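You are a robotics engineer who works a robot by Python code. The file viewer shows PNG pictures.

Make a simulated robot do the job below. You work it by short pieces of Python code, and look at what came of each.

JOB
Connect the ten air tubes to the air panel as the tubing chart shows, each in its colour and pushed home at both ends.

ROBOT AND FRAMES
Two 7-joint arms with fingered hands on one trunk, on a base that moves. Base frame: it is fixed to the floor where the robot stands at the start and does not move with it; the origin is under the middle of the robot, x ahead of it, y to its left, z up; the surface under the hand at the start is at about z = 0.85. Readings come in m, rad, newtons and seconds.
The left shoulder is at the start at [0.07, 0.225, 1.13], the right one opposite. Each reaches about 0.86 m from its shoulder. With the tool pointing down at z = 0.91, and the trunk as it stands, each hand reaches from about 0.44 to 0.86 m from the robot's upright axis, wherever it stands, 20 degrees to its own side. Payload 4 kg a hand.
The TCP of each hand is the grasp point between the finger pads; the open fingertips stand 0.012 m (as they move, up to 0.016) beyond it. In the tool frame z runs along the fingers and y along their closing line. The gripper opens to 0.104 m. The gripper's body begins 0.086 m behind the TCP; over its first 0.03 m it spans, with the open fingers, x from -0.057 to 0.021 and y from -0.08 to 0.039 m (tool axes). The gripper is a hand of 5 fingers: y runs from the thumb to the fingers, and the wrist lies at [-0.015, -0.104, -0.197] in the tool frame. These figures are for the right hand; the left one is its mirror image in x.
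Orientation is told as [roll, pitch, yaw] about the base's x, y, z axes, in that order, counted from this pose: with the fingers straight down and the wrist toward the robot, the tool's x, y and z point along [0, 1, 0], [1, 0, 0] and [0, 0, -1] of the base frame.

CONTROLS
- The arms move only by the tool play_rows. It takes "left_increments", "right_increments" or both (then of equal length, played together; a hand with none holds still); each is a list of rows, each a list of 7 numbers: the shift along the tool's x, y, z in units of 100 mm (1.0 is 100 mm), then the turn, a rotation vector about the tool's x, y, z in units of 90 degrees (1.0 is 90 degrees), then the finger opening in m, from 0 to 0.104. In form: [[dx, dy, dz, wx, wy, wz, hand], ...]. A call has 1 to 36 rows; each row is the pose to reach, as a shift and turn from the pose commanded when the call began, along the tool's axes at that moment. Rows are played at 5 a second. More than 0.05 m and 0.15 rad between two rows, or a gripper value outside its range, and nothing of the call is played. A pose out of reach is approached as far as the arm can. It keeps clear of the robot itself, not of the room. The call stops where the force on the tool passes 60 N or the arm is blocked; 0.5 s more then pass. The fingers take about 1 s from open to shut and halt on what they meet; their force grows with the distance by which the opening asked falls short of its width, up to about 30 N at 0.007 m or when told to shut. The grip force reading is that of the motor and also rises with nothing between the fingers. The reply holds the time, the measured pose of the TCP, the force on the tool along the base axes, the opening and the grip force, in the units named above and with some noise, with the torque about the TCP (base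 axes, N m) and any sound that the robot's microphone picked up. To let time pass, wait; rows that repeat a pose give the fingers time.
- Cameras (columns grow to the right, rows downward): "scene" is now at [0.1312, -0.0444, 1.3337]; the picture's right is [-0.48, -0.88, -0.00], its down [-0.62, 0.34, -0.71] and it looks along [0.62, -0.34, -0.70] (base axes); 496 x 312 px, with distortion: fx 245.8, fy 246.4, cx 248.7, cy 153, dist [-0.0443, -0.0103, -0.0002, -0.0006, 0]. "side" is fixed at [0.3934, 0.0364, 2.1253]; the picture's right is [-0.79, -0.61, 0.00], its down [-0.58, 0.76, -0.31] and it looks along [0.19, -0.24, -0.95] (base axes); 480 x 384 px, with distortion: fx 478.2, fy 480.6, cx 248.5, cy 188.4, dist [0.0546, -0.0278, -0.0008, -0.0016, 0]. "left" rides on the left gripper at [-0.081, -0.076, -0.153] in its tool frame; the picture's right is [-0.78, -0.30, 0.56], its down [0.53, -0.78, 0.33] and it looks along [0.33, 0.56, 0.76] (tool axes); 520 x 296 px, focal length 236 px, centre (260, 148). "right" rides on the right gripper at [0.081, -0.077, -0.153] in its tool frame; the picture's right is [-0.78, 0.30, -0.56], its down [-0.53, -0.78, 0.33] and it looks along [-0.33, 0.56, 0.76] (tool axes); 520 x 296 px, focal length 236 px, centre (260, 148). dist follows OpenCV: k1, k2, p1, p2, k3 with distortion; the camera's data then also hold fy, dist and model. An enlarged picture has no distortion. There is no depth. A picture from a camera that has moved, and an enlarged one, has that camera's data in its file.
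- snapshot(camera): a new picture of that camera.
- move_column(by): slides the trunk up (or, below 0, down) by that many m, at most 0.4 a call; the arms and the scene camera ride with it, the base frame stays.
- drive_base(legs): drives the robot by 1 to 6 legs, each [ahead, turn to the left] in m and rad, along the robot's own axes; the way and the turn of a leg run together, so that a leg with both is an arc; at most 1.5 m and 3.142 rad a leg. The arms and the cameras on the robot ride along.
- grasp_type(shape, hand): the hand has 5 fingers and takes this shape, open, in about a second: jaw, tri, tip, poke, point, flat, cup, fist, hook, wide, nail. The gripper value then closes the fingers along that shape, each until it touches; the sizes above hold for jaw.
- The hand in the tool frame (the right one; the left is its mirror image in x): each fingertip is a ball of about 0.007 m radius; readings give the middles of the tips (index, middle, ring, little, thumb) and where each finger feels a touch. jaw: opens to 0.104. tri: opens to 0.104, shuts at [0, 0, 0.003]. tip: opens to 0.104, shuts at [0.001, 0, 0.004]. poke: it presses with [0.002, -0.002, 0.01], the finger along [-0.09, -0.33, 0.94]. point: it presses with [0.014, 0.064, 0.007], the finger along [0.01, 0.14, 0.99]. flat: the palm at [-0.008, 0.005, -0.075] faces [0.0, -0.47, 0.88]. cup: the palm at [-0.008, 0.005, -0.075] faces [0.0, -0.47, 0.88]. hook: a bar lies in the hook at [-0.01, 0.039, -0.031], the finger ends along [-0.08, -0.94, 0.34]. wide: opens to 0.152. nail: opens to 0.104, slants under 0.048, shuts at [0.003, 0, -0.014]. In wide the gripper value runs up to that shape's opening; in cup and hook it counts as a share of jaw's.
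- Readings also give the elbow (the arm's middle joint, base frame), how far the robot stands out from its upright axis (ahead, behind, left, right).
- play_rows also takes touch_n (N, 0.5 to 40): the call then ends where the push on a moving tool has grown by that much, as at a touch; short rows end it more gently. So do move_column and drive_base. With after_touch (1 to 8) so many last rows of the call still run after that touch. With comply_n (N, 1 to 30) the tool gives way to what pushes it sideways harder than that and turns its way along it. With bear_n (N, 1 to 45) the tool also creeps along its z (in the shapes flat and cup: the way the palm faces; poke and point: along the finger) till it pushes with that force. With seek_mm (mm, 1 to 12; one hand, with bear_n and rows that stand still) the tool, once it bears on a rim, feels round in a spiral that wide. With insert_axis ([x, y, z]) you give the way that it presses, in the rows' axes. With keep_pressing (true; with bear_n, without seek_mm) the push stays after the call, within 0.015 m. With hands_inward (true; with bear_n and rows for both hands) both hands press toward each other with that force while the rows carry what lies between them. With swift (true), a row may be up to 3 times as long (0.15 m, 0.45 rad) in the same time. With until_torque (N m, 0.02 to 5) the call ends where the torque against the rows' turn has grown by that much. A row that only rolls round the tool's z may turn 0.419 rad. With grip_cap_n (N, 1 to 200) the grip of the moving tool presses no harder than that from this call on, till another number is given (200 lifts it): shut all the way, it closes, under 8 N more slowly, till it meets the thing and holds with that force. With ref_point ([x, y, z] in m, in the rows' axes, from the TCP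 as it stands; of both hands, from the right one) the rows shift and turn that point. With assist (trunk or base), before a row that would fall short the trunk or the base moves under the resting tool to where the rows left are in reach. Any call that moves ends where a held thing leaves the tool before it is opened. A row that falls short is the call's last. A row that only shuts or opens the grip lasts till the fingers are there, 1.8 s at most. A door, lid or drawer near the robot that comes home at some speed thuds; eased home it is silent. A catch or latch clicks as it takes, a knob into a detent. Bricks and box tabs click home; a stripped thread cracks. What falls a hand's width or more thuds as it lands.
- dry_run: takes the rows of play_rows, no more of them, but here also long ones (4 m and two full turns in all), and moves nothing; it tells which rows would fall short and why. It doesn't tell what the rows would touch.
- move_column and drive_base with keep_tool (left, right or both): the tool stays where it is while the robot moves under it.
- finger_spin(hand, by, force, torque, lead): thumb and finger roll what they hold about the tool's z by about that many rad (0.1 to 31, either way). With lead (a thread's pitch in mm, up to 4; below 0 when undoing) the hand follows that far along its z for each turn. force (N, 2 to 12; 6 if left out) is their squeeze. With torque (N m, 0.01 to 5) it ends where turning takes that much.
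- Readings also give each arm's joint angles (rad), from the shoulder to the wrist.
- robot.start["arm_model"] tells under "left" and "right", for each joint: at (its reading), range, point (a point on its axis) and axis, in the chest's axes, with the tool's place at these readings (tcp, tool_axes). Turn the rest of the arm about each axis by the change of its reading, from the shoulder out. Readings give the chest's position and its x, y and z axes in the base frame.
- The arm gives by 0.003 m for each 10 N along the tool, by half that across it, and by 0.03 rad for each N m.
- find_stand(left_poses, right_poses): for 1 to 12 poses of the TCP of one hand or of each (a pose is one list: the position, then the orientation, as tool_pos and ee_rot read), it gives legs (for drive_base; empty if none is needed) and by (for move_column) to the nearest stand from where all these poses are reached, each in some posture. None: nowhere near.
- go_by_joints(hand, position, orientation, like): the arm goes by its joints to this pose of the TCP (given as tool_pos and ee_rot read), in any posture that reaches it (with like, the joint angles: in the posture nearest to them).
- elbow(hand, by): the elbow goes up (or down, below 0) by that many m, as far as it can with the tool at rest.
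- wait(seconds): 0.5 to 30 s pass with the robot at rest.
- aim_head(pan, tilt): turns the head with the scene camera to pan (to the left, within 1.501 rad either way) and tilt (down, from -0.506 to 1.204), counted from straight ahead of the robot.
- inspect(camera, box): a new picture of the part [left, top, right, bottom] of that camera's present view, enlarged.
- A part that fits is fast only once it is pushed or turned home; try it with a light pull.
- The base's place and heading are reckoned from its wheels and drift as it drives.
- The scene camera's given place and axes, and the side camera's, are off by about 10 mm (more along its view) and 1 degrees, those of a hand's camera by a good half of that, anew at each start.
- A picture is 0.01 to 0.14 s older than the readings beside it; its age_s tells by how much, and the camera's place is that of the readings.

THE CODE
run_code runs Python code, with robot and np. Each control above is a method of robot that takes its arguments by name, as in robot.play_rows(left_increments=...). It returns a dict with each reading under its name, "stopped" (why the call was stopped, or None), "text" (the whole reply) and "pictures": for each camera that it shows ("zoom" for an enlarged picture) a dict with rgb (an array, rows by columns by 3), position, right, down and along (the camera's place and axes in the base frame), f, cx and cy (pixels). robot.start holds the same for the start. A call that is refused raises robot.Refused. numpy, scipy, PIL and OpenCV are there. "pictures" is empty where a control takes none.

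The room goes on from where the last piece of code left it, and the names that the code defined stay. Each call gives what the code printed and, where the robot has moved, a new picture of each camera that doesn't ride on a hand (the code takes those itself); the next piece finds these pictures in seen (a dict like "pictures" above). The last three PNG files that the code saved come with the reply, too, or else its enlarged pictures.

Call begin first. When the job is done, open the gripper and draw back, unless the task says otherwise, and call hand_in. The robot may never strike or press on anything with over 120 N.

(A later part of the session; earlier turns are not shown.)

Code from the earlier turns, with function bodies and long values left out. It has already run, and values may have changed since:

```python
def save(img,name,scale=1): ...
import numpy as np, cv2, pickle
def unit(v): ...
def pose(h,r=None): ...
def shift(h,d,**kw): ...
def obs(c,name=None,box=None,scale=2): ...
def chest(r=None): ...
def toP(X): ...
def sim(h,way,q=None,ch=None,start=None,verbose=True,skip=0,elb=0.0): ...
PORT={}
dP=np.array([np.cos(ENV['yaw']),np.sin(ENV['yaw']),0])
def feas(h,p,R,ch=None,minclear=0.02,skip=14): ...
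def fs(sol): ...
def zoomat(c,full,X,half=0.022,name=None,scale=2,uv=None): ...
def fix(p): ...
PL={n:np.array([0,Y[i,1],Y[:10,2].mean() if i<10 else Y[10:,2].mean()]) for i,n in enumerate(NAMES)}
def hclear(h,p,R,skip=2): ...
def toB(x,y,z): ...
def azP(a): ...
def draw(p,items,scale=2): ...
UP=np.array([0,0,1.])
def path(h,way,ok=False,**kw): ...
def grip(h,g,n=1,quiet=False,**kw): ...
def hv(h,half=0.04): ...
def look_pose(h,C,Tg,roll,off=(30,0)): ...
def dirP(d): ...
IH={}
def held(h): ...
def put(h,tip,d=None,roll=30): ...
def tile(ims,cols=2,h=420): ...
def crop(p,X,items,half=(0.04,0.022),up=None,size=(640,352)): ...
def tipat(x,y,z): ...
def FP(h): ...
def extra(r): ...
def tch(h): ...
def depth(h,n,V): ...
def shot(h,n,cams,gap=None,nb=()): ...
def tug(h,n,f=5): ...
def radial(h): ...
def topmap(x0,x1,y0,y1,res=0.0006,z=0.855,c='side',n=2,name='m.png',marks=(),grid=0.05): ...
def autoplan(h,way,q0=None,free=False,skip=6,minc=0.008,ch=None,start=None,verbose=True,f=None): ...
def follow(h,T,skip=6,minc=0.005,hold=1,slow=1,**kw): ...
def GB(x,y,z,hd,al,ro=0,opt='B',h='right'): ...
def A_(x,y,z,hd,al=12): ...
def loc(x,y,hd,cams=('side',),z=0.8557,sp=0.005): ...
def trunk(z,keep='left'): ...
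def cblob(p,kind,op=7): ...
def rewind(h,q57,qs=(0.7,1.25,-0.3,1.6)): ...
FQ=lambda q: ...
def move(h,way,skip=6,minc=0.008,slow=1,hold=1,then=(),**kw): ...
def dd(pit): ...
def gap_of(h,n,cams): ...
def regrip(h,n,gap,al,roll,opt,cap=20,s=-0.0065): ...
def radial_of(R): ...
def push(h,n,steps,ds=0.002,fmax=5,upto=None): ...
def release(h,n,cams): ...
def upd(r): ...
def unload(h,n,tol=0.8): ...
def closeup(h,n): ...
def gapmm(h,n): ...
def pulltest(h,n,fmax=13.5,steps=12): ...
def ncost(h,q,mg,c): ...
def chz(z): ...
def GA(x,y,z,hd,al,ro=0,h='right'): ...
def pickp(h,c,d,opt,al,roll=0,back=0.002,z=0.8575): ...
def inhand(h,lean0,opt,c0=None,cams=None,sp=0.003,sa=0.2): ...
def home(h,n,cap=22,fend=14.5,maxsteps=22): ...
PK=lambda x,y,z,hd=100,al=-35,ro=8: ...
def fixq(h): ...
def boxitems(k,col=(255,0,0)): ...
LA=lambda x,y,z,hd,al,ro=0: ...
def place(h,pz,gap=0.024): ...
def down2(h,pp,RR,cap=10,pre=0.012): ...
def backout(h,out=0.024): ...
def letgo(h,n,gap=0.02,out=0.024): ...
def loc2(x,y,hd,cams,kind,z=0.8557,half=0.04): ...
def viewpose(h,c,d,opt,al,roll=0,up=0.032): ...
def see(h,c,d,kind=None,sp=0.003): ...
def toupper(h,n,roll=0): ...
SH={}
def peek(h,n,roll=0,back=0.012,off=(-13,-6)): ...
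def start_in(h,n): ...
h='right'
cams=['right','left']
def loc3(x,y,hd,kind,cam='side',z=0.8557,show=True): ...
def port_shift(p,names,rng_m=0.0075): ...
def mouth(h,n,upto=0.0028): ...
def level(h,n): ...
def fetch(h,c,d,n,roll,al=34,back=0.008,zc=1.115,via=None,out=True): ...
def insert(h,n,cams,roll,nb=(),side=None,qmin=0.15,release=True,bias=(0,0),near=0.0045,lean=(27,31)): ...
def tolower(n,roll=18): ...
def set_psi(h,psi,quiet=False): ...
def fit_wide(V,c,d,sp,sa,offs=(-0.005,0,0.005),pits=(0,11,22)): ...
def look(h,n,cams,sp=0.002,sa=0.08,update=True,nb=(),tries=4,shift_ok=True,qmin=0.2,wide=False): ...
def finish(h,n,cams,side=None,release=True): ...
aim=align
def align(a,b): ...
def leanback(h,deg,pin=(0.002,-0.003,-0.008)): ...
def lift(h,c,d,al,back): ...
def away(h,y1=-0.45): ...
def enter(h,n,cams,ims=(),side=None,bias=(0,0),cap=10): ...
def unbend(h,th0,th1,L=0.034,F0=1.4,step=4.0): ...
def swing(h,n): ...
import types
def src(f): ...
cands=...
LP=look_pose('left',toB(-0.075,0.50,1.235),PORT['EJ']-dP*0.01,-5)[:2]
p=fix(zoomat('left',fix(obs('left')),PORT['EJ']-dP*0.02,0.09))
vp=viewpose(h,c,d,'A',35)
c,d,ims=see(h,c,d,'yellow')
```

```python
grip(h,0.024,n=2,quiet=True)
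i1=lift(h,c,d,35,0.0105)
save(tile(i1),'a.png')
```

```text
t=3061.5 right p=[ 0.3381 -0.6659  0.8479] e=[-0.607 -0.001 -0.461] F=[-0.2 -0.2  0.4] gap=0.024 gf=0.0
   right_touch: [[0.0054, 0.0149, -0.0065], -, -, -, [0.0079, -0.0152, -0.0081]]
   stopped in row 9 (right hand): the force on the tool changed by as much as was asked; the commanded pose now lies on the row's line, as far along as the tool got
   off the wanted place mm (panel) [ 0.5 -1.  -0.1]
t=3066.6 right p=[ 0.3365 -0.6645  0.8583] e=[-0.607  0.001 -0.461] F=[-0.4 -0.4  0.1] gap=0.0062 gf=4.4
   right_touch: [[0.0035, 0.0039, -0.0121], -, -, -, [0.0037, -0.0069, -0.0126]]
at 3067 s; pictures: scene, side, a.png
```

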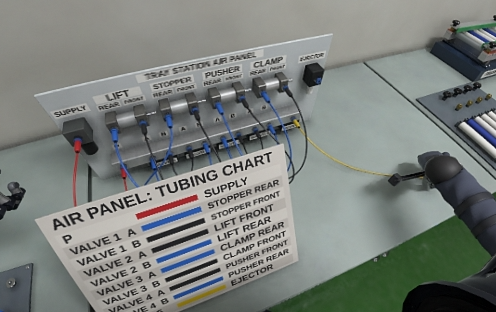

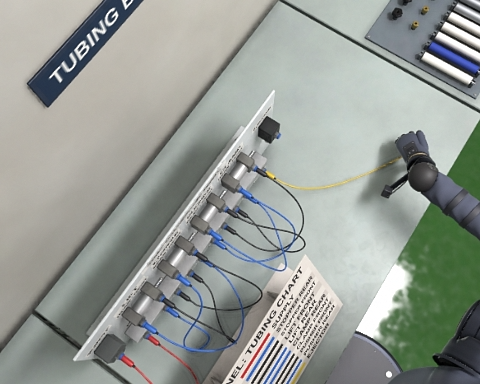

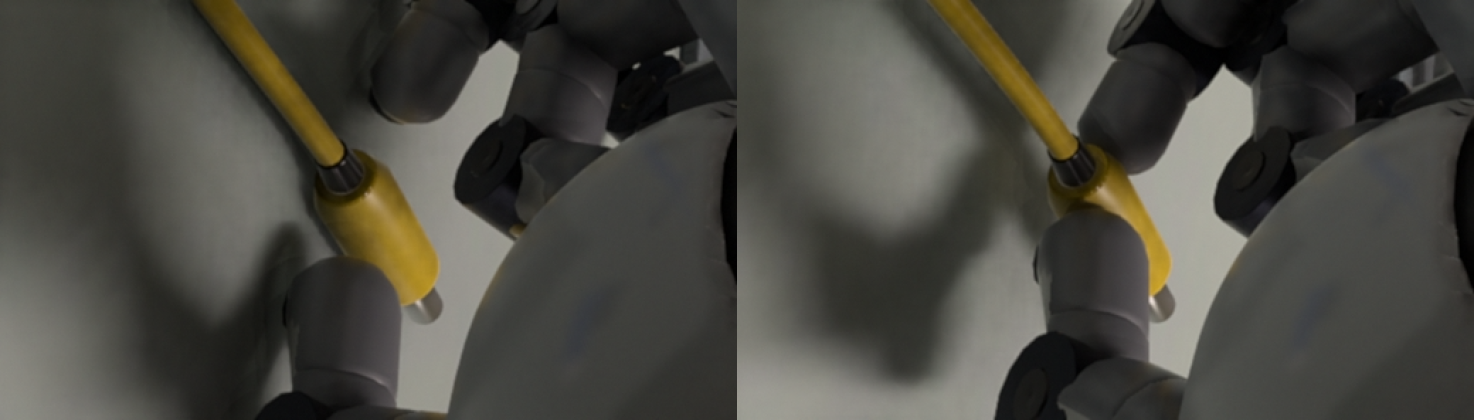

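```python
IH[h]=(np.array([-0.005,-0.003,-0.0065]),unit(np.array([-0.855,-0.06,0.51])))
n='EJ'
W1=[GA(-0.225,-0.565,0.872,-92,35,0),GA(-0.15,-0.545,0.872,-62,35,0),GA(-0.11,-0.51,0.872,-42,35,0)]
W2=[GA(-0.09,-0.43,0.97,-22,33,0),GA(-0.065,-0.35,1.05,-7,31,0),put(h,PORT[n]-dP*0.014,dP,0)]
move(h,W1,skip=3,minc=0.002,then=W2+[put(h,PORT[n]+dP*0.016,dP,0)])
save(tile([draw(hv(h,0.03),[],1)]),'a.png')
```

```text
plan 27 rows cost 3.2 min margin 0.30 min arm clear 0.144 psi [111, 97, 90, 90, 90, 90, 82, 82, 82, 82, 82, 82, 82, 82] 
     q0 [-0.46  0.82  0.34  1.69  0.07 -1.03  0.39] q1 [ 1.54  1.12 -1.71  1.23  2.4  -1.05 -2.06]
t=3076.0 right p=[ 0.536  -0.5995  0.8613] e=[-0.61   0.001  0.905] F=[-0.2  0.2  0. ] gap=0.0068 gf=4.4
   right_touch: [[0.0021, 0.0032, -0.0111], -, -, -, [0.0034, -0.0072, -0.0123]]
   q [ 0.24  1.13 -0.46  1.07  2.06 -0.58 -1.94] psi 94 (0.017, 'table', 3)
at 3076 s; pictures: scene, side, a.png
```

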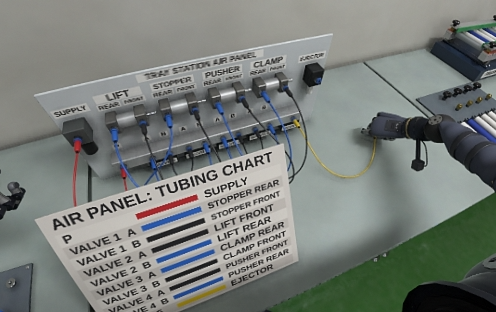

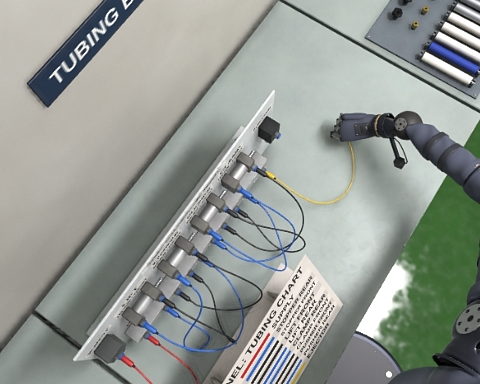

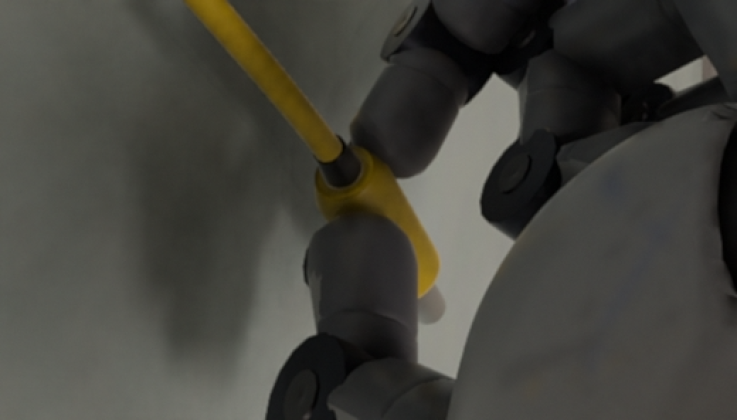

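```python
s=sim(h,W2+[put(h,PORT[n]+dP*0.016,dP,0)],skip=2)
print(type(s))
```

```text
err 0.0000 (0.036, 'table', 2) [ 0.38  1.25 -0.49  1.31  2.02 -0.86 -1.88] elbow [ 0.13 -0.53  1.19]
  err 0.0000 (0.043, 'uports', 12) [ 0.67  1.18 -0.55  1.4   1.9  -1.16 -1.77] elbow [ 0.17 -0.53  1.19]
  err 0.0000 (0.043, 'uports', 12) [ 0.79  1.08 -0.59  1.38  1.88 -1.31 -1.83] elbow [ 0.2  -0.51  1.18]
  err 0.0000 (0.021, 'uports', 2) [ 0.89  0.99 -0.62  1.24  1.82 -1.36 -1.86] elbow [ 0.23 -0.49  1.18]
<class 'list'>
at 3076 s; pictures: none, as the robot has not moved
```

```python
path(h,W2,step=0.022,rstep=0.09,hold=3)
SH.clear(); look(h,n,cams,wide=True,qmin=0.12)
```

```text
t=3079.6 right p=[ 0.5798 -0.3897  1.0543] e=[-0.541 -0.005  1.699] F=[0.5 0.7 1.1] gap=0.0068 gf=4.3
   right_touch: [[0.002, 0.0041, -0.01], -, -, -, [0.0026, -0.0075, -0.0121]]
    right shift [-2.1 -3.3] q 0.25  left shift [-0.7 -2.5] q 0.38 
   tip-port mm [-15.4  -0.8   1.2] yaw,pitch [-0.1 -0.8] score [0.626, 0.621]
   in hand [-0.0042 -0.0016 -0.008 ] [-0.8484 -0.0624  0.5256] lean 31.7
at 3080 s; pictures: scene, side, 4292_zoom.png, 4294_zoom.png
```

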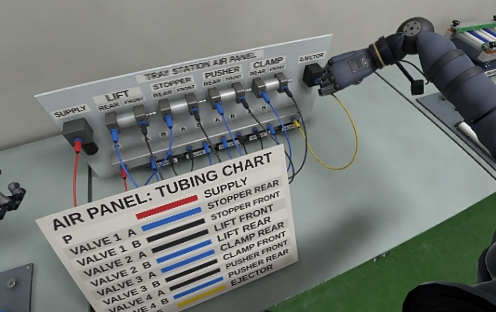

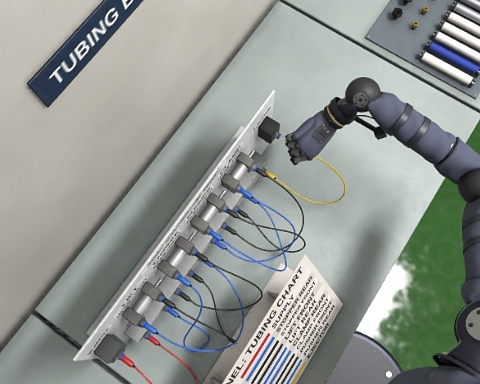

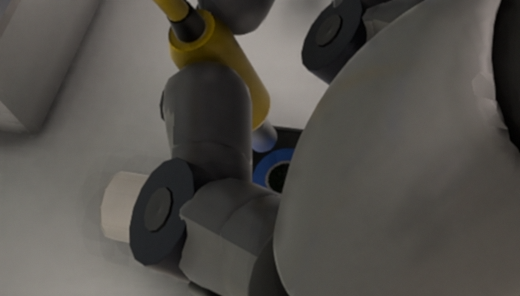

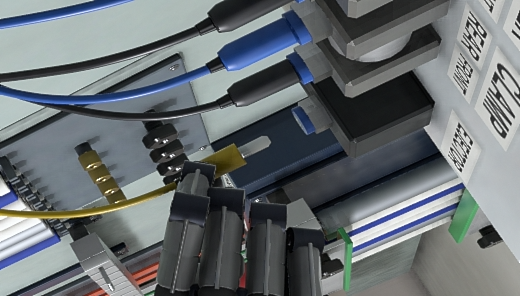

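```python
ims=aim(h,n,cams,0,qmin=0.12)
save(tile(ims),'a.png')
```

```text
right shift [ 0.8 -3.5] q 0.24  left shift [-0.8 -2.8] q 0.34 
   tip-port mm [-4.3  0.2  0.6] yaw,pitch [-0.2  0. ] score [0.674, 0.674]
   in hand [-0.003  -0.0018 -0.0086] [-0.8583 -0.0643  0.5091] lean 30.6
at 3081 s; pictures: scene, side, a.png
```

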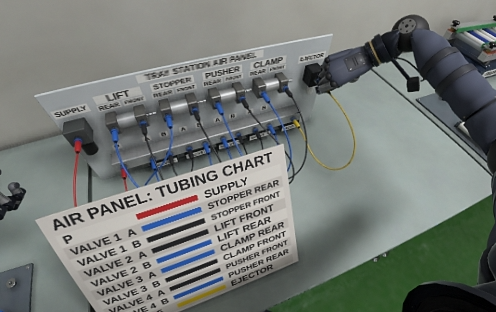

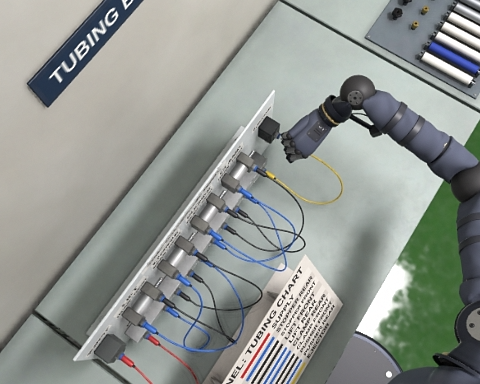

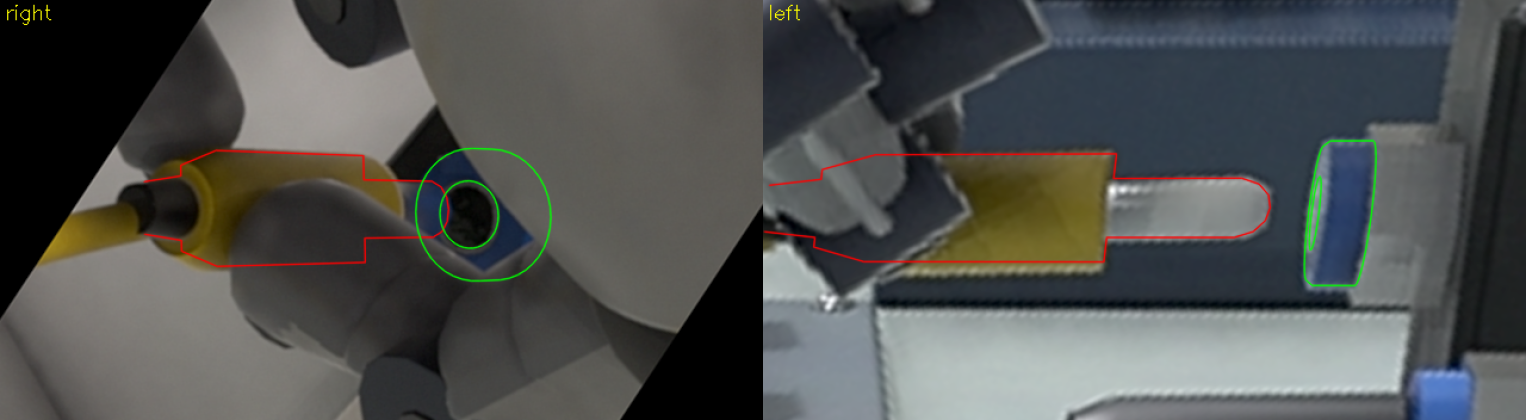

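```python
enter(h,n,cams,ims)
```

```text
mouth -1.2:-0.2 | -0.9:0.2 | 2.0:-0.3 | 3.2:0.1
   level by mm [-0.  -0.1  0. ]
   push (mm:N) 5.3:-0.3 | 6.1:-0.0 | 9.6:-0.3  F [ 0.3  0.1 -0.3] gf 4.3 gap 0.0047
at 3089 s; pictures: scene, side, a.png
```

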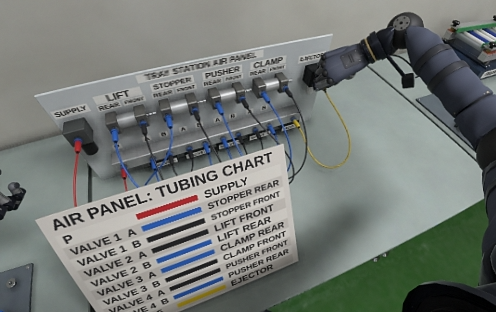

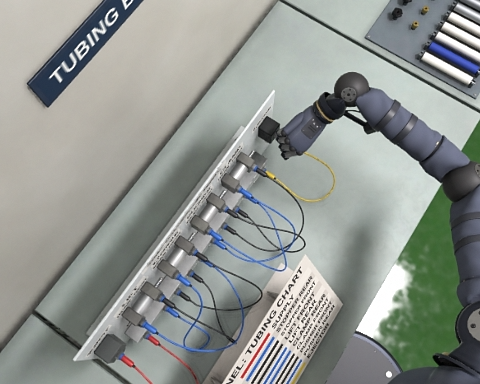

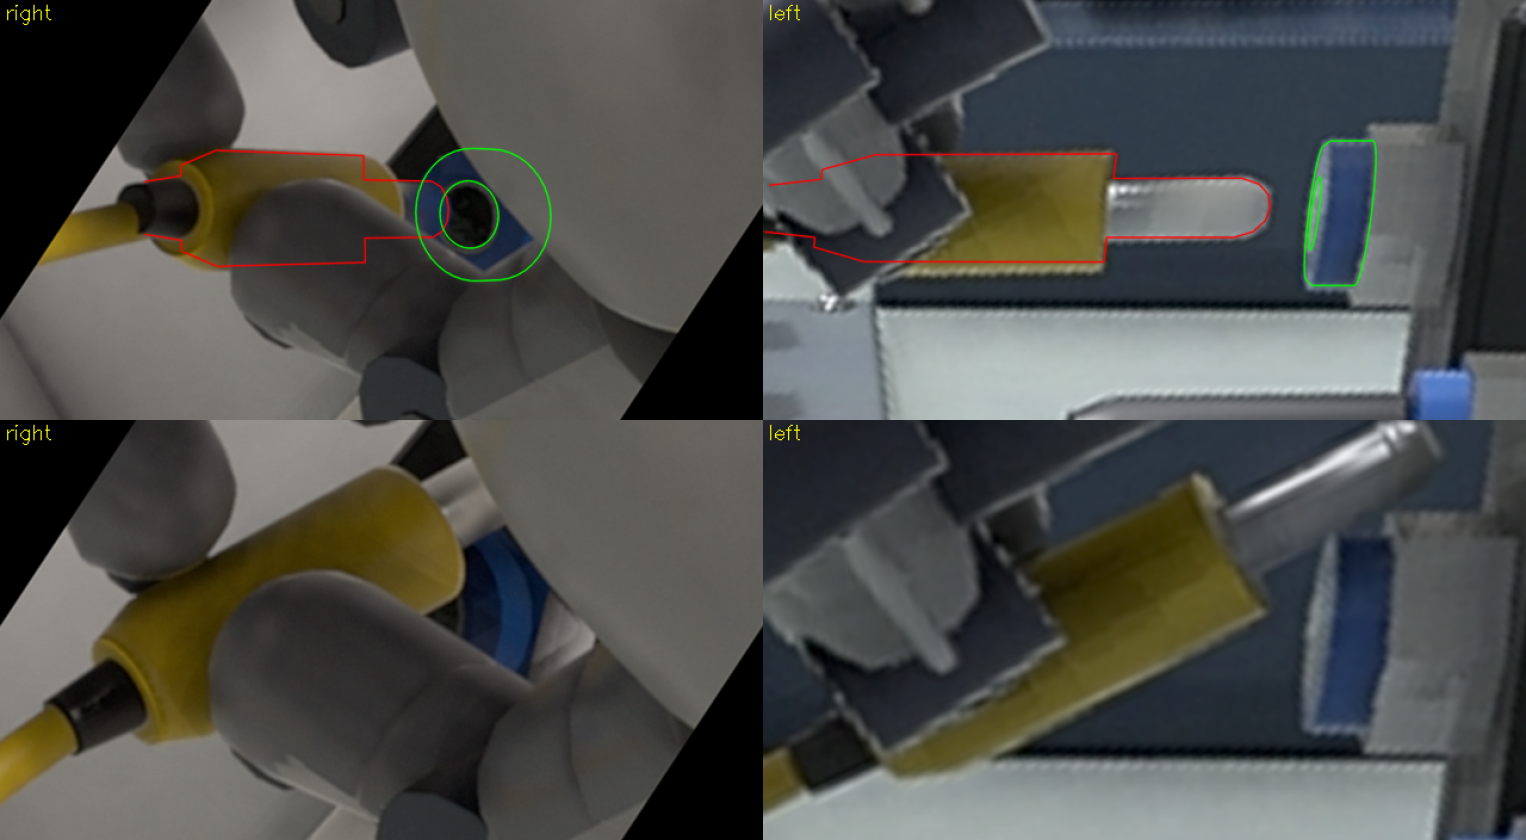

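```python
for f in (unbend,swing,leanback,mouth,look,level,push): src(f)
shift(h,-dP*0.022,step=0.005,hold=2)
save(tile(shot(h,n,cams)),'a.png')
```

```text
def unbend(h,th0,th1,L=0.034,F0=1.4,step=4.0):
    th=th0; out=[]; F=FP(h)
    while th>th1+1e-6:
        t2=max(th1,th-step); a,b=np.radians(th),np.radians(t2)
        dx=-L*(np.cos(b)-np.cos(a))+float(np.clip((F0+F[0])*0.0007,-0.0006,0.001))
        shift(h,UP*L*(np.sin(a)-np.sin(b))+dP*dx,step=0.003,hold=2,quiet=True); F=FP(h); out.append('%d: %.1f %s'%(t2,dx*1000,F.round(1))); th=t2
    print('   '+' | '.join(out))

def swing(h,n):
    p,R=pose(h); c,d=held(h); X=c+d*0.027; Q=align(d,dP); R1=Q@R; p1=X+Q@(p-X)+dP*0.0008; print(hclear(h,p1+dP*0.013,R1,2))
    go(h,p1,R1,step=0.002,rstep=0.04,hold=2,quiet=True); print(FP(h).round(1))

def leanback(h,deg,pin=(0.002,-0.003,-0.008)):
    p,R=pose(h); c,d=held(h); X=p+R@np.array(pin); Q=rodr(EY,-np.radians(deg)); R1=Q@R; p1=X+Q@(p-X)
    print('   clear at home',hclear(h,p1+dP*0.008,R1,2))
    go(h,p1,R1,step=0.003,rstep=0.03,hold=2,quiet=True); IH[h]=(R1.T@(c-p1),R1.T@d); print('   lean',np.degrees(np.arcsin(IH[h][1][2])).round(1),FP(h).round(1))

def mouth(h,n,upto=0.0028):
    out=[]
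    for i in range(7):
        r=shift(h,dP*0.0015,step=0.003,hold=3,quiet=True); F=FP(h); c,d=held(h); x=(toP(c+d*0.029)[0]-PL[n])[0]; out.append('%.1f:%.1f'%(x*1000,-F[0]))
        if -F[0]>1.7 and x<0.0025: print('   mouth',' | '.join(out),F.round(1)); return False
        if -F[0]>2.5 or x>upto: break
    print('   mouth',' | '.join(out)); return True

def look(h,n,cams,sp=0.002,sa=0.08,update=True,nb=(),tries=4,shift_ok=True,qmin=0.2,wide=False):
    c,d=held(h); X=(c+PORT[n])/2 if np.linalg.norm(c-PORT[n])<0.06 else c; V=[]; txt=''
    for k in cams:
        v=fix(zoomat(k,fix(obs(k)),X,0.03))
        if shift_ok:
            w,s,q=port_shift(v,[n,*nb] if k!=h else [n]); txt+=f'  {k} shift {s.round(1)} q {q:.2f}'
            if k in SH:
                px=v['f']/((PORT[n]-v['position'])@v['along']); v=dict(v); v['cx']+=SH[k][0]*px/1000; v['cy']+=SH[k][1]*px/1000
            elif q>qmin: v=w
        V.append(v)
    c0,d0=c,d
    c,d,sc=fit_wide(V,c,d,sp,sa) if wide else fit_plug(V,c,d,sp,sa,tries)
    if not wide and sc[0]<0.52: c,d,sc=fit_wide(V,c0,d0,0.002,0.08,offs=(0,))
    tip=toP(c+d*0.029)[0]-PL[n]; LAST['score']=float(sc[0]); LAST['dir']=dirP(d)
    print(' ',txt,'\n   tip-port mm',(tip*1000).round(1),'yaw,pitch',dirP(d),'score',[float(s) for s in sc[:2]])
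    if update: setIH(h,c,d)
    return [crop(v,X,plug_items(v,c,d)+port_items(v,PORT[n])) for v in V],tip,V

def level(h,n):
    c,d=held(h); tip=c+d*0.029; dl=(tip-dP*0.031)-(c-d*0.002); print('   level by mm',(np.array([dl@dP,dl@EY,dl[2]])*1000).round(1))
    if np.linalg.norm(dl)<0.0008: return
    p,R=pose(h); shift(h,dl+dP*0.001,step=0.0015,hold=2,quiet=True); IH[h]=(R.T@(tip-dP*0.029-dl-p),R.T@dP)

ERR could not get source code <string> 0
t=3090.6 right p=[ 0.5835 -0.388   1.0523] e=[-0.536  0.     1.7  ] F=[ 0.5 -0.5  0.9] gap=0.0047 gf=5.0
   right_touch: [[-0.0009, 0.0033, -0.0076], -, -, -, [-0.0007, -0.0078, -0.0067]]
at 3091 s; pictures: scene, side, a.png
```

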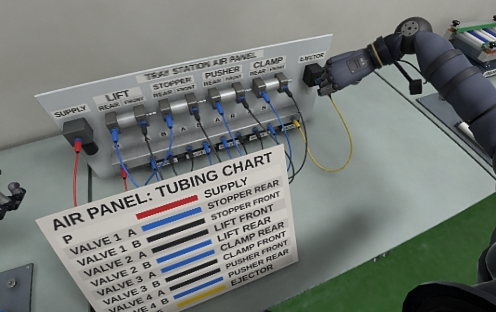

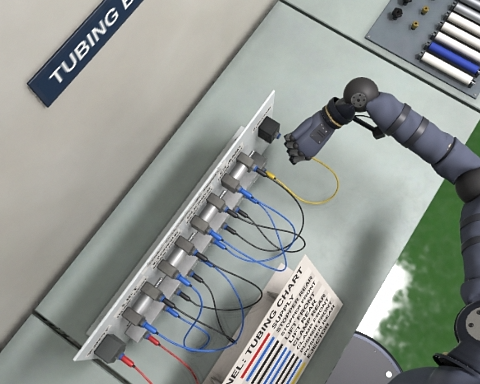

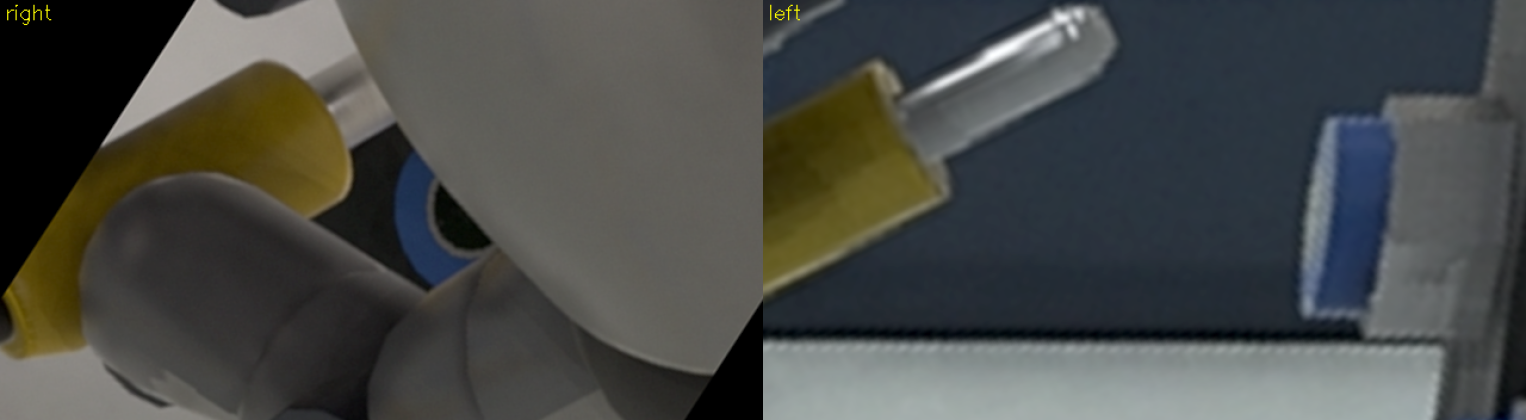

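```python
IH[h]=(np.array([-0.004,-0.002,-0.006]),unit(np.array([-1,-0.03,0.06])))
SH.clear(); ims,tip,V=look(h,n,cams,sp=0.003,sa=0.12,wide=True,qmin=0.12)
save(tile(ims),'a.png')
for pit in (0,5,10,15,20,25):
    for ro in (0,30):
        out=[]
        for dep in (0.0,0.005,0.009,0.015):
            T=put(h,PORT[n]+dP*dep,dd(pit),ro); out.append(hclear(h,*T,2))
        print(pit,ro,out, fs(feas(h,*T)))
```

```text
right shift [-2.2 -4.2] q 0.26  left shift [-0.5 -2.9] q 0.36 
   tip-port mm [-16.2   2.7  14.9] yaw,pitch [ 5.8 32.7] score [0.774, 0.774]
   in hand [-0.0041 -0.0022 -0.0076] [-0.9988  0.0346 -0.0359] lean -2.1
0 0 [(0.01, 'ej', 14), (0.007, 'ej', 12), (0.004, 'ej', 12), (0.002, 'ej', 12)]                               
0 30 [(0.007, 'ej', 13), (0.007, 'ej', 13), (0.005, 'ej', 11), (0.001, 'ej', 11)]                               
5 0 [(0.011, 'ej', 14), (0.009, 'ej', 12), (0.006, 'ej', 12), (0.002, 'ej', 12)]                               
5 30 [(0.009, 'ej', 13), (0.008, 'ej', 13), (0.007, 'ej', 11), (0.002, 'ej', 11)]                               
10 0 [(0.013, 'ej', 14), (0.011, 'ej', 12), (0.008, 'ej', 12), (0.003, 'ej', 12)]                               
10 30 [(0.011, 'ej', 13), (0.009, 'ej', 13), (0.008, 'ej', 13), (0.003, 'ej', 11)]                               
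15 0 [(0.015, 'ej', 14), (0.012, 'uports', 12), (0.01, 'ej', 12), (0.005, 'ej', 12)]                               
15 30 [(0.013, 'ej', 13), (0.01, 'ej', 13), (0.009, 'ej', 13), (0.005, 'ej', 11)]                               
20 0 [(0.015, 'uports', 12), (0.012, 'uports', 12), (0.011, 'uports', 12), (0.006, 'ej', 12)]                               
20 30 [(0.015, 'uports', 11), (0.012, 'ej', 13), (0.01, 'ej', 13), (0.007, 'ej', 11)]                               
25 0 [(0.016, 'uports', 12), (0.013, 'uports', 12), (0.01, 'uports', 12), (0.008, 'ej', 12)]                               
25 30 [(0.016, 'uports', 11), (0.012, 'uports', 11), (0.01, 'uports', 11), (0.008, 'ej', 13)]
at 3091 s; pictures: a.png
```

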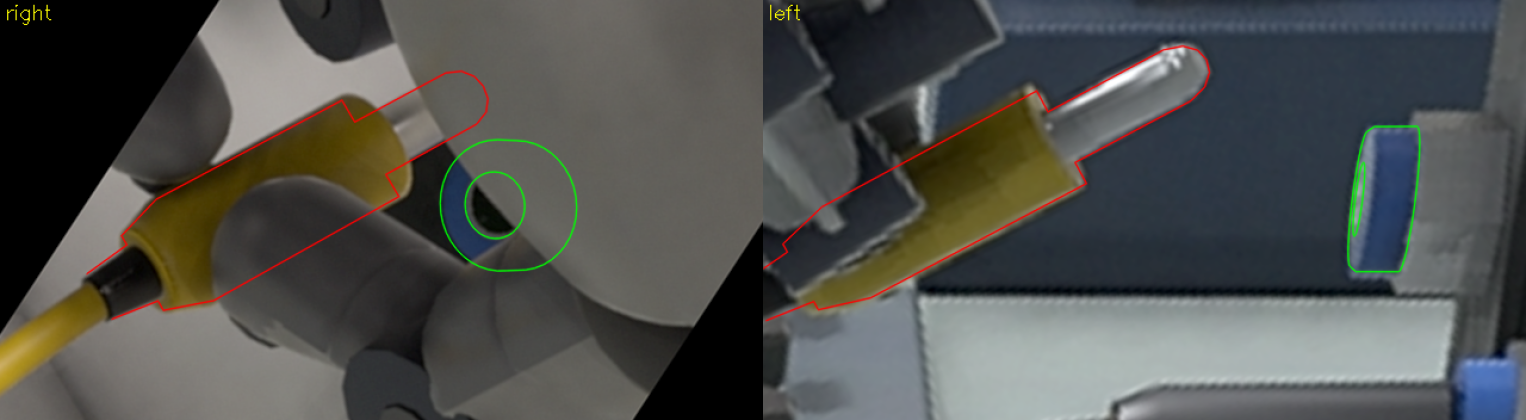

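```python
IH0=IH[h]
for name,ih in (('flipped',IH0),('fresh',(np.array([-0.004,-0.002,-0.008]),unit(np.array([-0.855,-0.06,0.51]))))):
    IH[h]=ih; print(name)
    for ro in (0,30,45,60,75,90):
        T0=put(h,PORT[n]-dP*0.012,dP,ro); T=put(h,PORT[n]+dP*0.009,dP,ro); T2=put(h,PORT[n]+dP*0.016,dP,ro)
        print('  ',ro,hclear(h,*T,2),hclear(h,*T2,2),fs(feas(h,*T0,minclear=0.0,skip=14)),'|',fs(feas(h,*T2,minclear=0.0,skip=14)))
IH[h]=IH0
```

```text
flipped
   0 (0.004, 'ej', 12) (0.001, 'ej', 12) N[ -75, 135]#9 P[ -75, 135]#9  | N[ -75, 135]#9 P[ -75, 135]#10
   30 (0.005, 'ej', 11) (0.0, 'ej', 11)                                |                               
   45 (0.001, 'ej', 13) (-0.003, 'ej', 11)                                |                               
   60 (0.003, 'ej', 13) (-0.004, 'ej', 11)                                |                               
   75 (0.003, 'ej', 14) (-0.002, 'ej', 11)                                |                               
   90 (0.003, 'ej', 12) (-0.0, 'ej', 11)                                |                               
fresh
   0 (0.025, 'uports', 9) (0.019, 'uports', 2) N[  30, 150]#7 P[ -75, 150]#13 | N[  30, 150]#7 P[ -75, 150]#13
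   30 (0.025, 'uports', 9) (0.018, 'uports', 9) N[  90, 150]#5 P[  60, 150]#7  | N[ -45, 150]#7 P[ -45, 150]#9 
   45 (0.024, 'uports', 9) (0.017, 'uports', 9) N[  45, 150]#6 P[  45, 150]#8  | N[  45, 150]#6 P[  45, 150]#8 
   60 (0.024, 'ej', 11) (0.017, 'uports', 9) N[  30, 150]#6 P[  30, 150]#9  |                               
   75 (0.024, 'uports', 9) (0.018, 'uports', 9)                                |                               
   90 (0.025, 'uports', 9) (0.019, 'uports', 9)                                |
at 3091 s; pictures: none, as the robot has not moved
```

```python
Wd=[GA(-0.085,-0.37,1.03,-10,28,0),GA(-0.10,-0.44,0.95,-25,22,0),GA(-0.105,-0.48,0.885,-35,14,0)]
pz=GA(-0.105,-0.48,0.850,-35,14,0)
s=sim(h,Wd+[pz],skip=2)
```

```text
err 0.0000 (0.043, 'uports', 12) [ 0.59  1.22 -0.54  1.39  1.93 -1.14 -1.77] elbow [ 0.15 -0.53  1.2 ]
  err 0.0000 (0.071, 'uports', 14) [ 0.51  1.18 -0.56  1.15  1.94 -1.04 -1.76] elbow [ 0.15 -0.53  1.18]
  err 0.0001 (0.031, 'table', 2) [ 0.62  1.02 -0.61  0.77  1.89 -1.11 -1.79] elbow [ 0.19 -0.5   1.15]
  err 0.0000 (-0.004, 'table', 2) [ 0.65  0.94 -0.61  0.62  1.89 -1.11 -1.9 ] elbow [ 0.21 -0.48  1.14]
at 3091 s; pictures: none, as the robot has not moved
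```

```python
Wd=[GA(-0.085,-0.37,1.03,-10,28,0),GA(-0.11,-0.44,0.95,-25,22,0),GA(-0.12,-0.48,0.885,-35,16,0)]
path(h,Wd,step=0.012,rstep=0.06,hold=2)
save(tile([draw(hv(h,0.03),[],1)]),'a.png')
```

```text
t=3096.0 right p=[ 0.5238 -0.5687  0.8724] e=[-0.283  0.002  1.029] F=[ 0.1  1.  -0.1] gap=0.0052 gf=4.2
   right_touch: [[0.0, 0.0034, -0.0073], -, -, -, [-0.0004, -0.0071, -0.007]]
at 3096 s; pictures: scene, side, a.png
```

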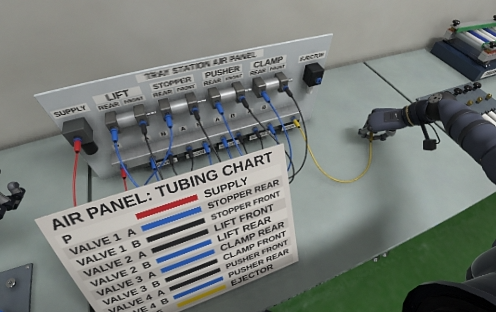

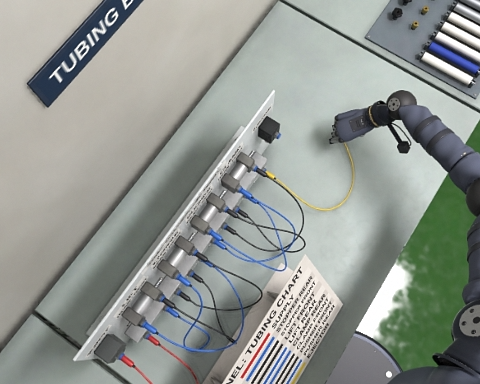

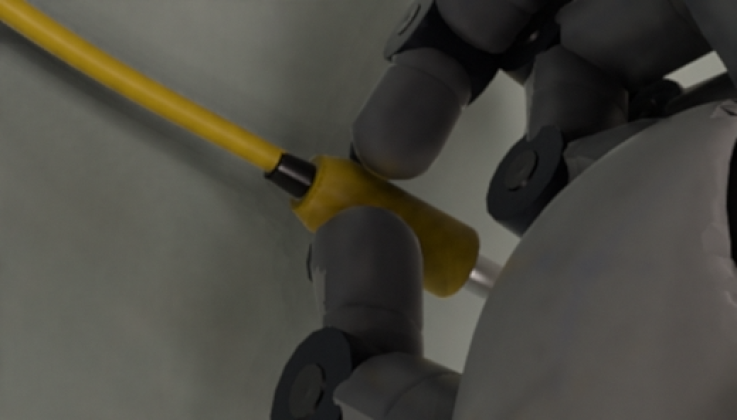

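```python
place(h,GA(-0.12,-0.48,0.850,-35,16,0))
save(tile([draw(hv(h,0.05),[],1)]),'a.png')
```

```text
t=3098.4 right p=[ 0.5243 -0.5693  0.8507] e=[-0.283  0.002  1.029] F=[ 0.  -0.1  0.9] gap=0.0052 gf=5.6
   right_touch: [[0.0008, 0.0039, -0.008], -, -, -, [-0.0012, -0.0078, -0.008]]
   stopped in row 10 (right hand): the force on the tool changed by as much as was asked; the commanded pose now lies on the row's line, as far along as the tool got
   grip point [-0.1184 -0.481   0.8632]
at 3102 s; pictures: scene, side, a.png
```

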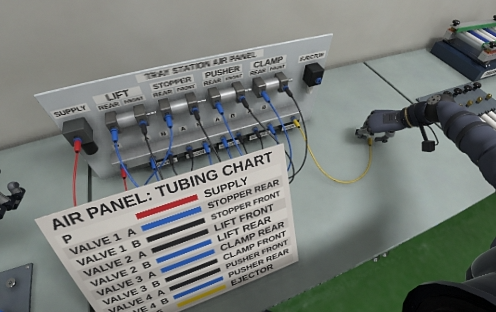

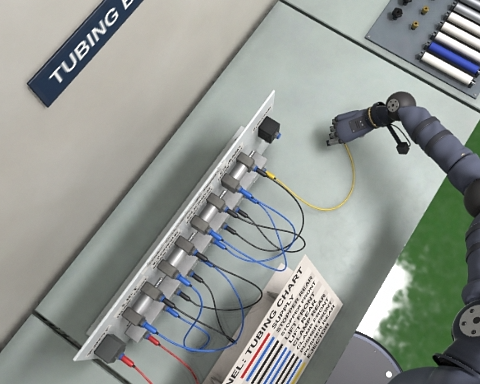

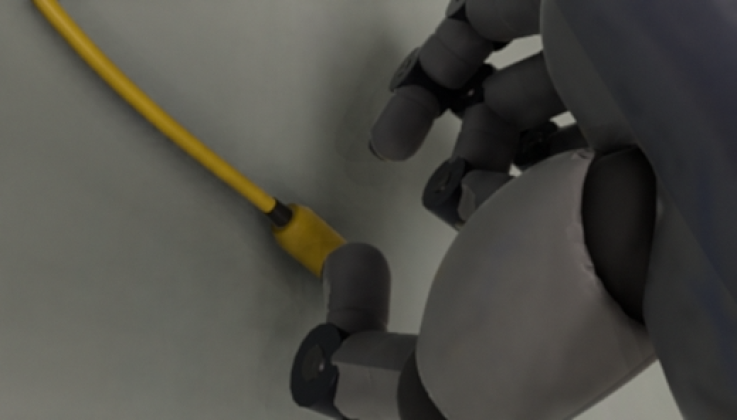

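```python
c=toB(-0.115,-0.484,0.8557); d=azP(-36)
vp=viewpose(h,c,d,'A',35)
path(h,[(pose(h)[0]+UP*0.012,pose(h)[1]),vp],step=0.012,rstep=0.07,hold=3)
c,d,ims=see(h,c,d,'yellow')
save(tile(ims),'a.png')
IH[h]=(np.array([-0.005,-0.002,-0.007]),unit(np.array([-0.855,-0.06,0.51])))
RO=40
W2=[GA(-0.10,-0.43,0.94,-22,33,15),GA(-0.07,-0.35,1.04,-7,31,35),put(h,PORT[n]-dP*0.012,dP,RO)]
s=sim(h,[pickp(h,c,d,'A',35,0,0.012)]+W2+[put(h,PORT[n]+dP*0.016,dP,RO)],skip=2)
```

```text
t=3103.4 right p=[ 0.5109 -0.5841  0.8795] e=[-0.611 -0.005  1.012] F=[ 0.4 -0.6 -0.3] gap=0.0238 gf=0.0
   blob [-0.1101 -0.4913  0.8557]
   plug at [-0.1131 -0.4896  0.8557] heading -38.3 score 0.48
  err 0.0000 (0.002, 'table', 2) [ 0.12  1.11 -0.38  1.15  2.06 -0.58 -1.99] elbow [ 0.11 -0.52  1.14]
  err 0.0000 (0.022, 'table', 3) [ 0.24  1.1  -0.27  1.11  2.25 -1.   -2.14] elbow [ 0.13 -0.52  1.14]
  err 0.0000 (0.058, 'uports', 12) [ 0.52  1.   -0.31  1.02  2.37 -1.39 -2.01] elbow [ 0.18 -0.5   1.14]
  err 0.0000 (0.041, 'uports', 11) [ 0.7   0.89 -0.38  0.88  2.35 -1.57 -2.02] elbow [ 0.22 -0.48  1.14]
  err 0.0001 (0.019, 'uports', 9) [ 0.85  0.8  -0.43  0.69  2.29 -1.63 -2.06] elbow [ 0.26 -0.46  1.15]
at 3103 s; pictures: scene, side, a.png
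```

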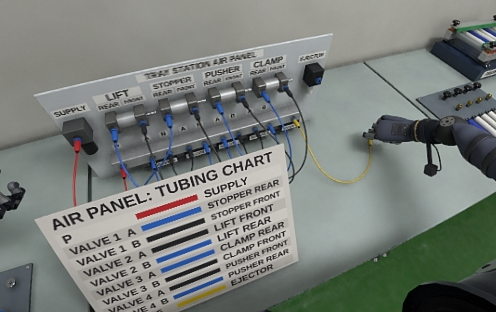

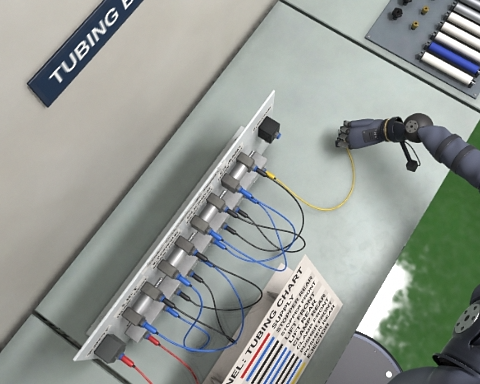

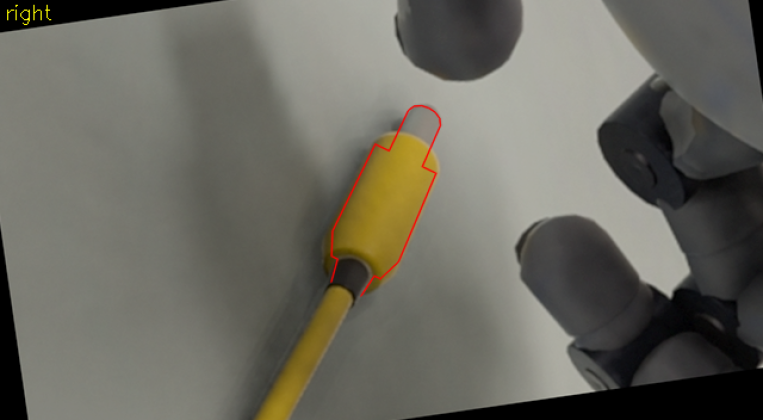

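```python
print([j['range'] for j in robot.start['arm_model']['right']['joints']] if 'joints' in robot.start['arm_model']['right'] else robot.start['arm_model']['right'])
i1=lift(h,c,d,35,0.012)
save(tile(i1),'a.png')
```

```text
{'at': [0.18221, 2.02039, 0.37682, 1.71828, 1.95267, -1.39417, 0.2995], 'range': [[-1.15192, 2.96706], [-0.40143, 2.56563], [-2.56563, 2.56563], [0.03491, 2.51327], [-2.86234, 2.86234], [-2.00713, 2.00713], [-3.00197, 3.00197]], 'point': [[0.0698, -0.1548, 0.0001], [0.0698, -0.2248, 0.0001], [0.062, -0.3139, 0.0425], [0.0609, -0.5187, 0.1511], [0.1468, -0.5073, 0.2033], [0.3274, -0.446, 0.2932], [0.3605, -0.446, 0.2493]], 'axis': [[0.0, -1.0, 0.0002], [-0.9834, 0.0, -0.1813], [-0.0788, -0.9005, 0.4276], [-0.5137, 0.4043, 0.7568], [0.8567, 0.2906, 0.4262], [0.2356, -0.9554, 0.1779], [0.6022, -0.0001, -0.7983]], 'slides': [False, False, False, False, False, False, False], 'tcp': [0.432, -0.431, 0.096], 'tool_axes': [[-0.0001, 1.0, -0.0003], [1.0, 0.0001, 0.0005], [0.0005, -0.0003, -1.0]]}
t=3107.8 right p=[ 0.5213 -0.5745  0.8485] e=[-0.61  -0.009  0.965] F=[-0.6 -0.1  1.8] gap=0.024 gf=0.1
   right_touch: [[0.0058, 0.0154, -0.0067], -, -, -, -]
   stopped in row 10 (right hand): the force on the tool changed by as much as was asked; the commanded pose now lies on the row's line, as far along as the tool got
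   off the wanted place mm (panel) [-1.1 -0.   0.5]
t=3113.4 right p=[ 0.5214 -0.5732  0.8587] e=[-0.608 -0.006  0.967] F=[-0.7 -0.2 -0.1] gap=0.0052 gf=4.0
   right_touch: [[-0.0006, 0.0036, -0.0085], -, -, -, [-0.0004, -0.0082, -0.0097]]
at 3114 s; pictures: scene, side, a.png
```

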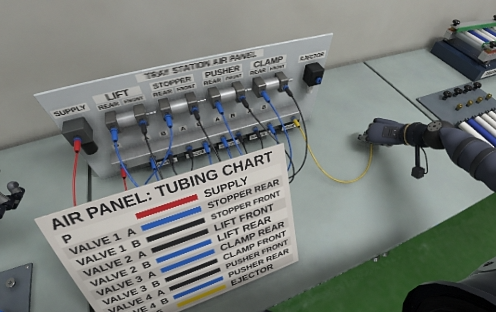

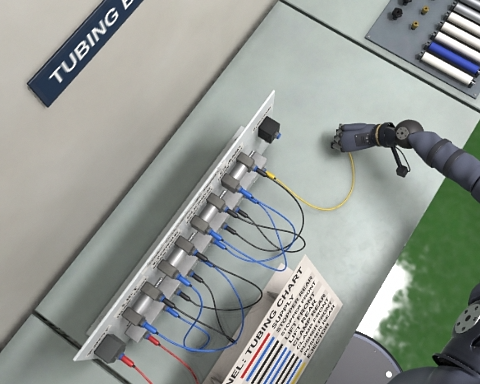

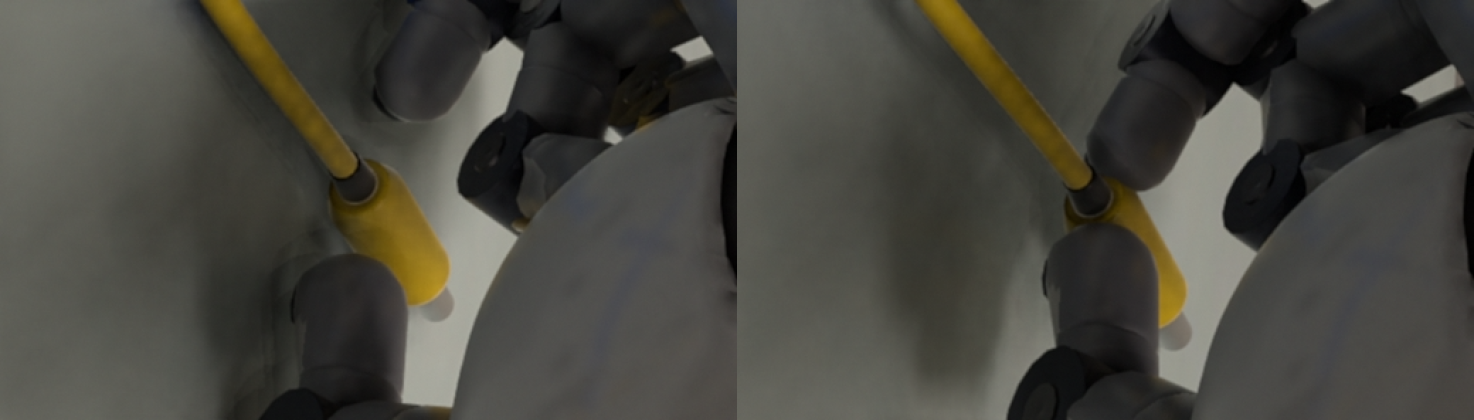

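```python
p0,R0=pose(h)
place(h,(p0-UP*0.018,R0))
vp=viewpose(h,c,d,'A',35)
path(h,[vp],step=0.008,rstep=0.07,hold=3)
c,d,ims=see(h,c,d,'yellow')
save(tile(ims),'a.png')
```

```text
t=3116.3 right p=[ 0.5211 -0.564   0.8482] e=[-0.091 -0.03   0.144] F=[-0.6 -0.2  1.2] gap=0.0052 gf=6.5
   right_touch: [[-0.0011, 0.002, -0.0092], -, -, -, [0.0, -0.0088, -0.0088]]
   stopped in row 10 (right hand): the force on the tool changed by as much as was asked; the commanded pose now lies on the row's line, as far along as the tool got
   grip point [-0.125  -0.4735  0.8569]
t=3120.8 right p=[ 0.5051 -0.5861  0.8766] e=[-0.012 -0.003  0.004] F=[-0.5 -0.4 -0.1] gap=0.0244 gf=0.0
   blob [-0.1091 -0.4882  0.8557]
   plug at [-0.1103 -0.487   0.8557] heading -52.2 score 0.62
at 3121 s; pictures: scene, side, a.png
```

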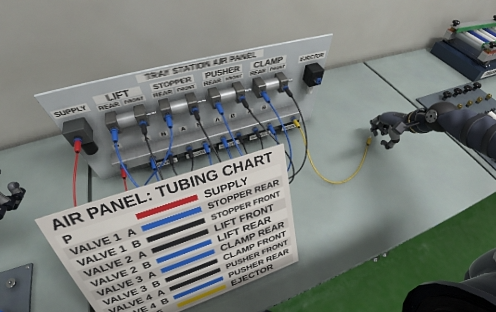

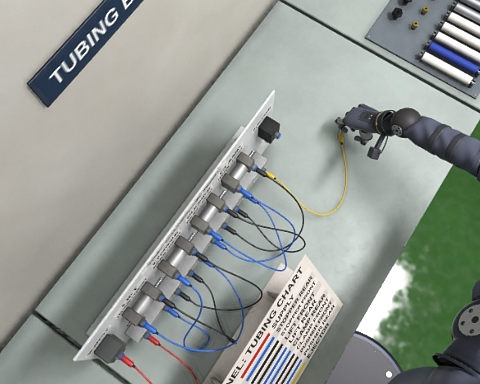

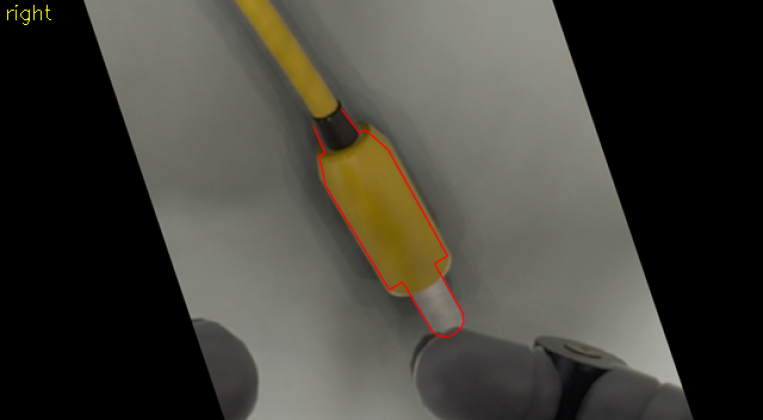

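```python
import dis
def users(name):
    out=[]
    for k,v in list(globals().items()):
        if isinstance(v,types.FunctionType):
            try:
                if any(i.opname=='LOAD_GLOBAL' and i.argval==name for i in dis.get_instructions(v)): out.append(k)
            except Exception: pass
    return out
for nm in ('R0','p0','s','T','c','d','vp','RO','W1','W2','Wd','pz','LP','IH0','cands','src','p','r','i1','ims','tip','V','k','z','T0','T2','ro','pit','out','dep','name','ih','f','R'): 
    u=users(nm)
    if u: print(nm,u)
R0=np.array([[0,1,0],[1,0,0],[0,0,-1.]])
r=robot.wait(seconds=0.5); upd(r); print(r['text'])
print(pose(h), toP(pose(h)[0]))
```

```text
R0 ['e2R', 'R2e']
T ['TP']
time: 3121.3
left_tool_pos: [0.4106, 0.2377, 1.1789]
left_ee_rot: [2.583, 1.43, -2.055]
left_ft_force: [-0.8, 0.3, -0.5]
left_mean force: [-0.31, 0.04, -0.14]
left_ft_torque: [0.01, 0.02, 0.0]
left_finger_gap: 0.0199
left_grasp_force: 0.1
left_shape: nail
left_fingertips: [[-0.003, 0.0169, -0.0136], [0.0082, -0.0044, -0.0473], [0.0243, -0.0069, -0.0554], [0.0357, -0.0086, -0.0623], [-0.0021, -0.0173, -0.0147]]
left_joint angles: [0.103, 1.358, -0.044, 1.97, 2.367, -1.278, 2.002]
left_elbow: [0.0981, 0.5483, 1.2215]
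right_tool_pos: [0.5052, -0.5861, 0.8765]
right_ee_rot: [-0.012, -0.003, 0.004]
right_ft_force: [-0.3, 0.8, -0.5]
right_mean force: [0.39, 0.15, -0.06]
right_ft_torque: [0.02, -0.01, 0.01]
right_finger_gap: 0.0244
right_grasp_force: 0.0
right_shape: nail
right_fingertips: [[0.0022, 0.0182, -0.0142], [-0.0081, -0.0039, -0.0473], [-0.0252, -0.0069, -0.0549], [-0.0358, -0.008, -0.0617], [0.0019, -0.02, -0.0153]]
right_joint angles: [0.447, 1.312, -0.843, 1.246, 1.621, -0.499, -0.265]
right_elbow: [0.1269, -0.5416, 1.2038]
trunk travel left (down, up): [-0.784, 0.156]
robot x, y, heading: [-0.0007, -0.0023, -0.001]
stands out: [0.566, 0.27, 0.619, 0.648]
chest position: [0.0008, 0.0002, 1.2876]
chest axes: [[1.0, 0.0, -0.0001], [0.0, 1.0, 0.0], [0.0001, 0.0, 1.0]]
head pan, tilt: [-0.298, 0.901]
(array([ 0.5052, -0.5861,  0.8765]), array([[-0.004 ,  1.    ,  0.003 ],
       [ 0.9999,  0.004 , -0.012 ],
       [-0.012 ,  0.003 , -0.9999]])) [[-0.1318 -0.4994  0.8765]]
at 3121 s; pictures: scene, side
```

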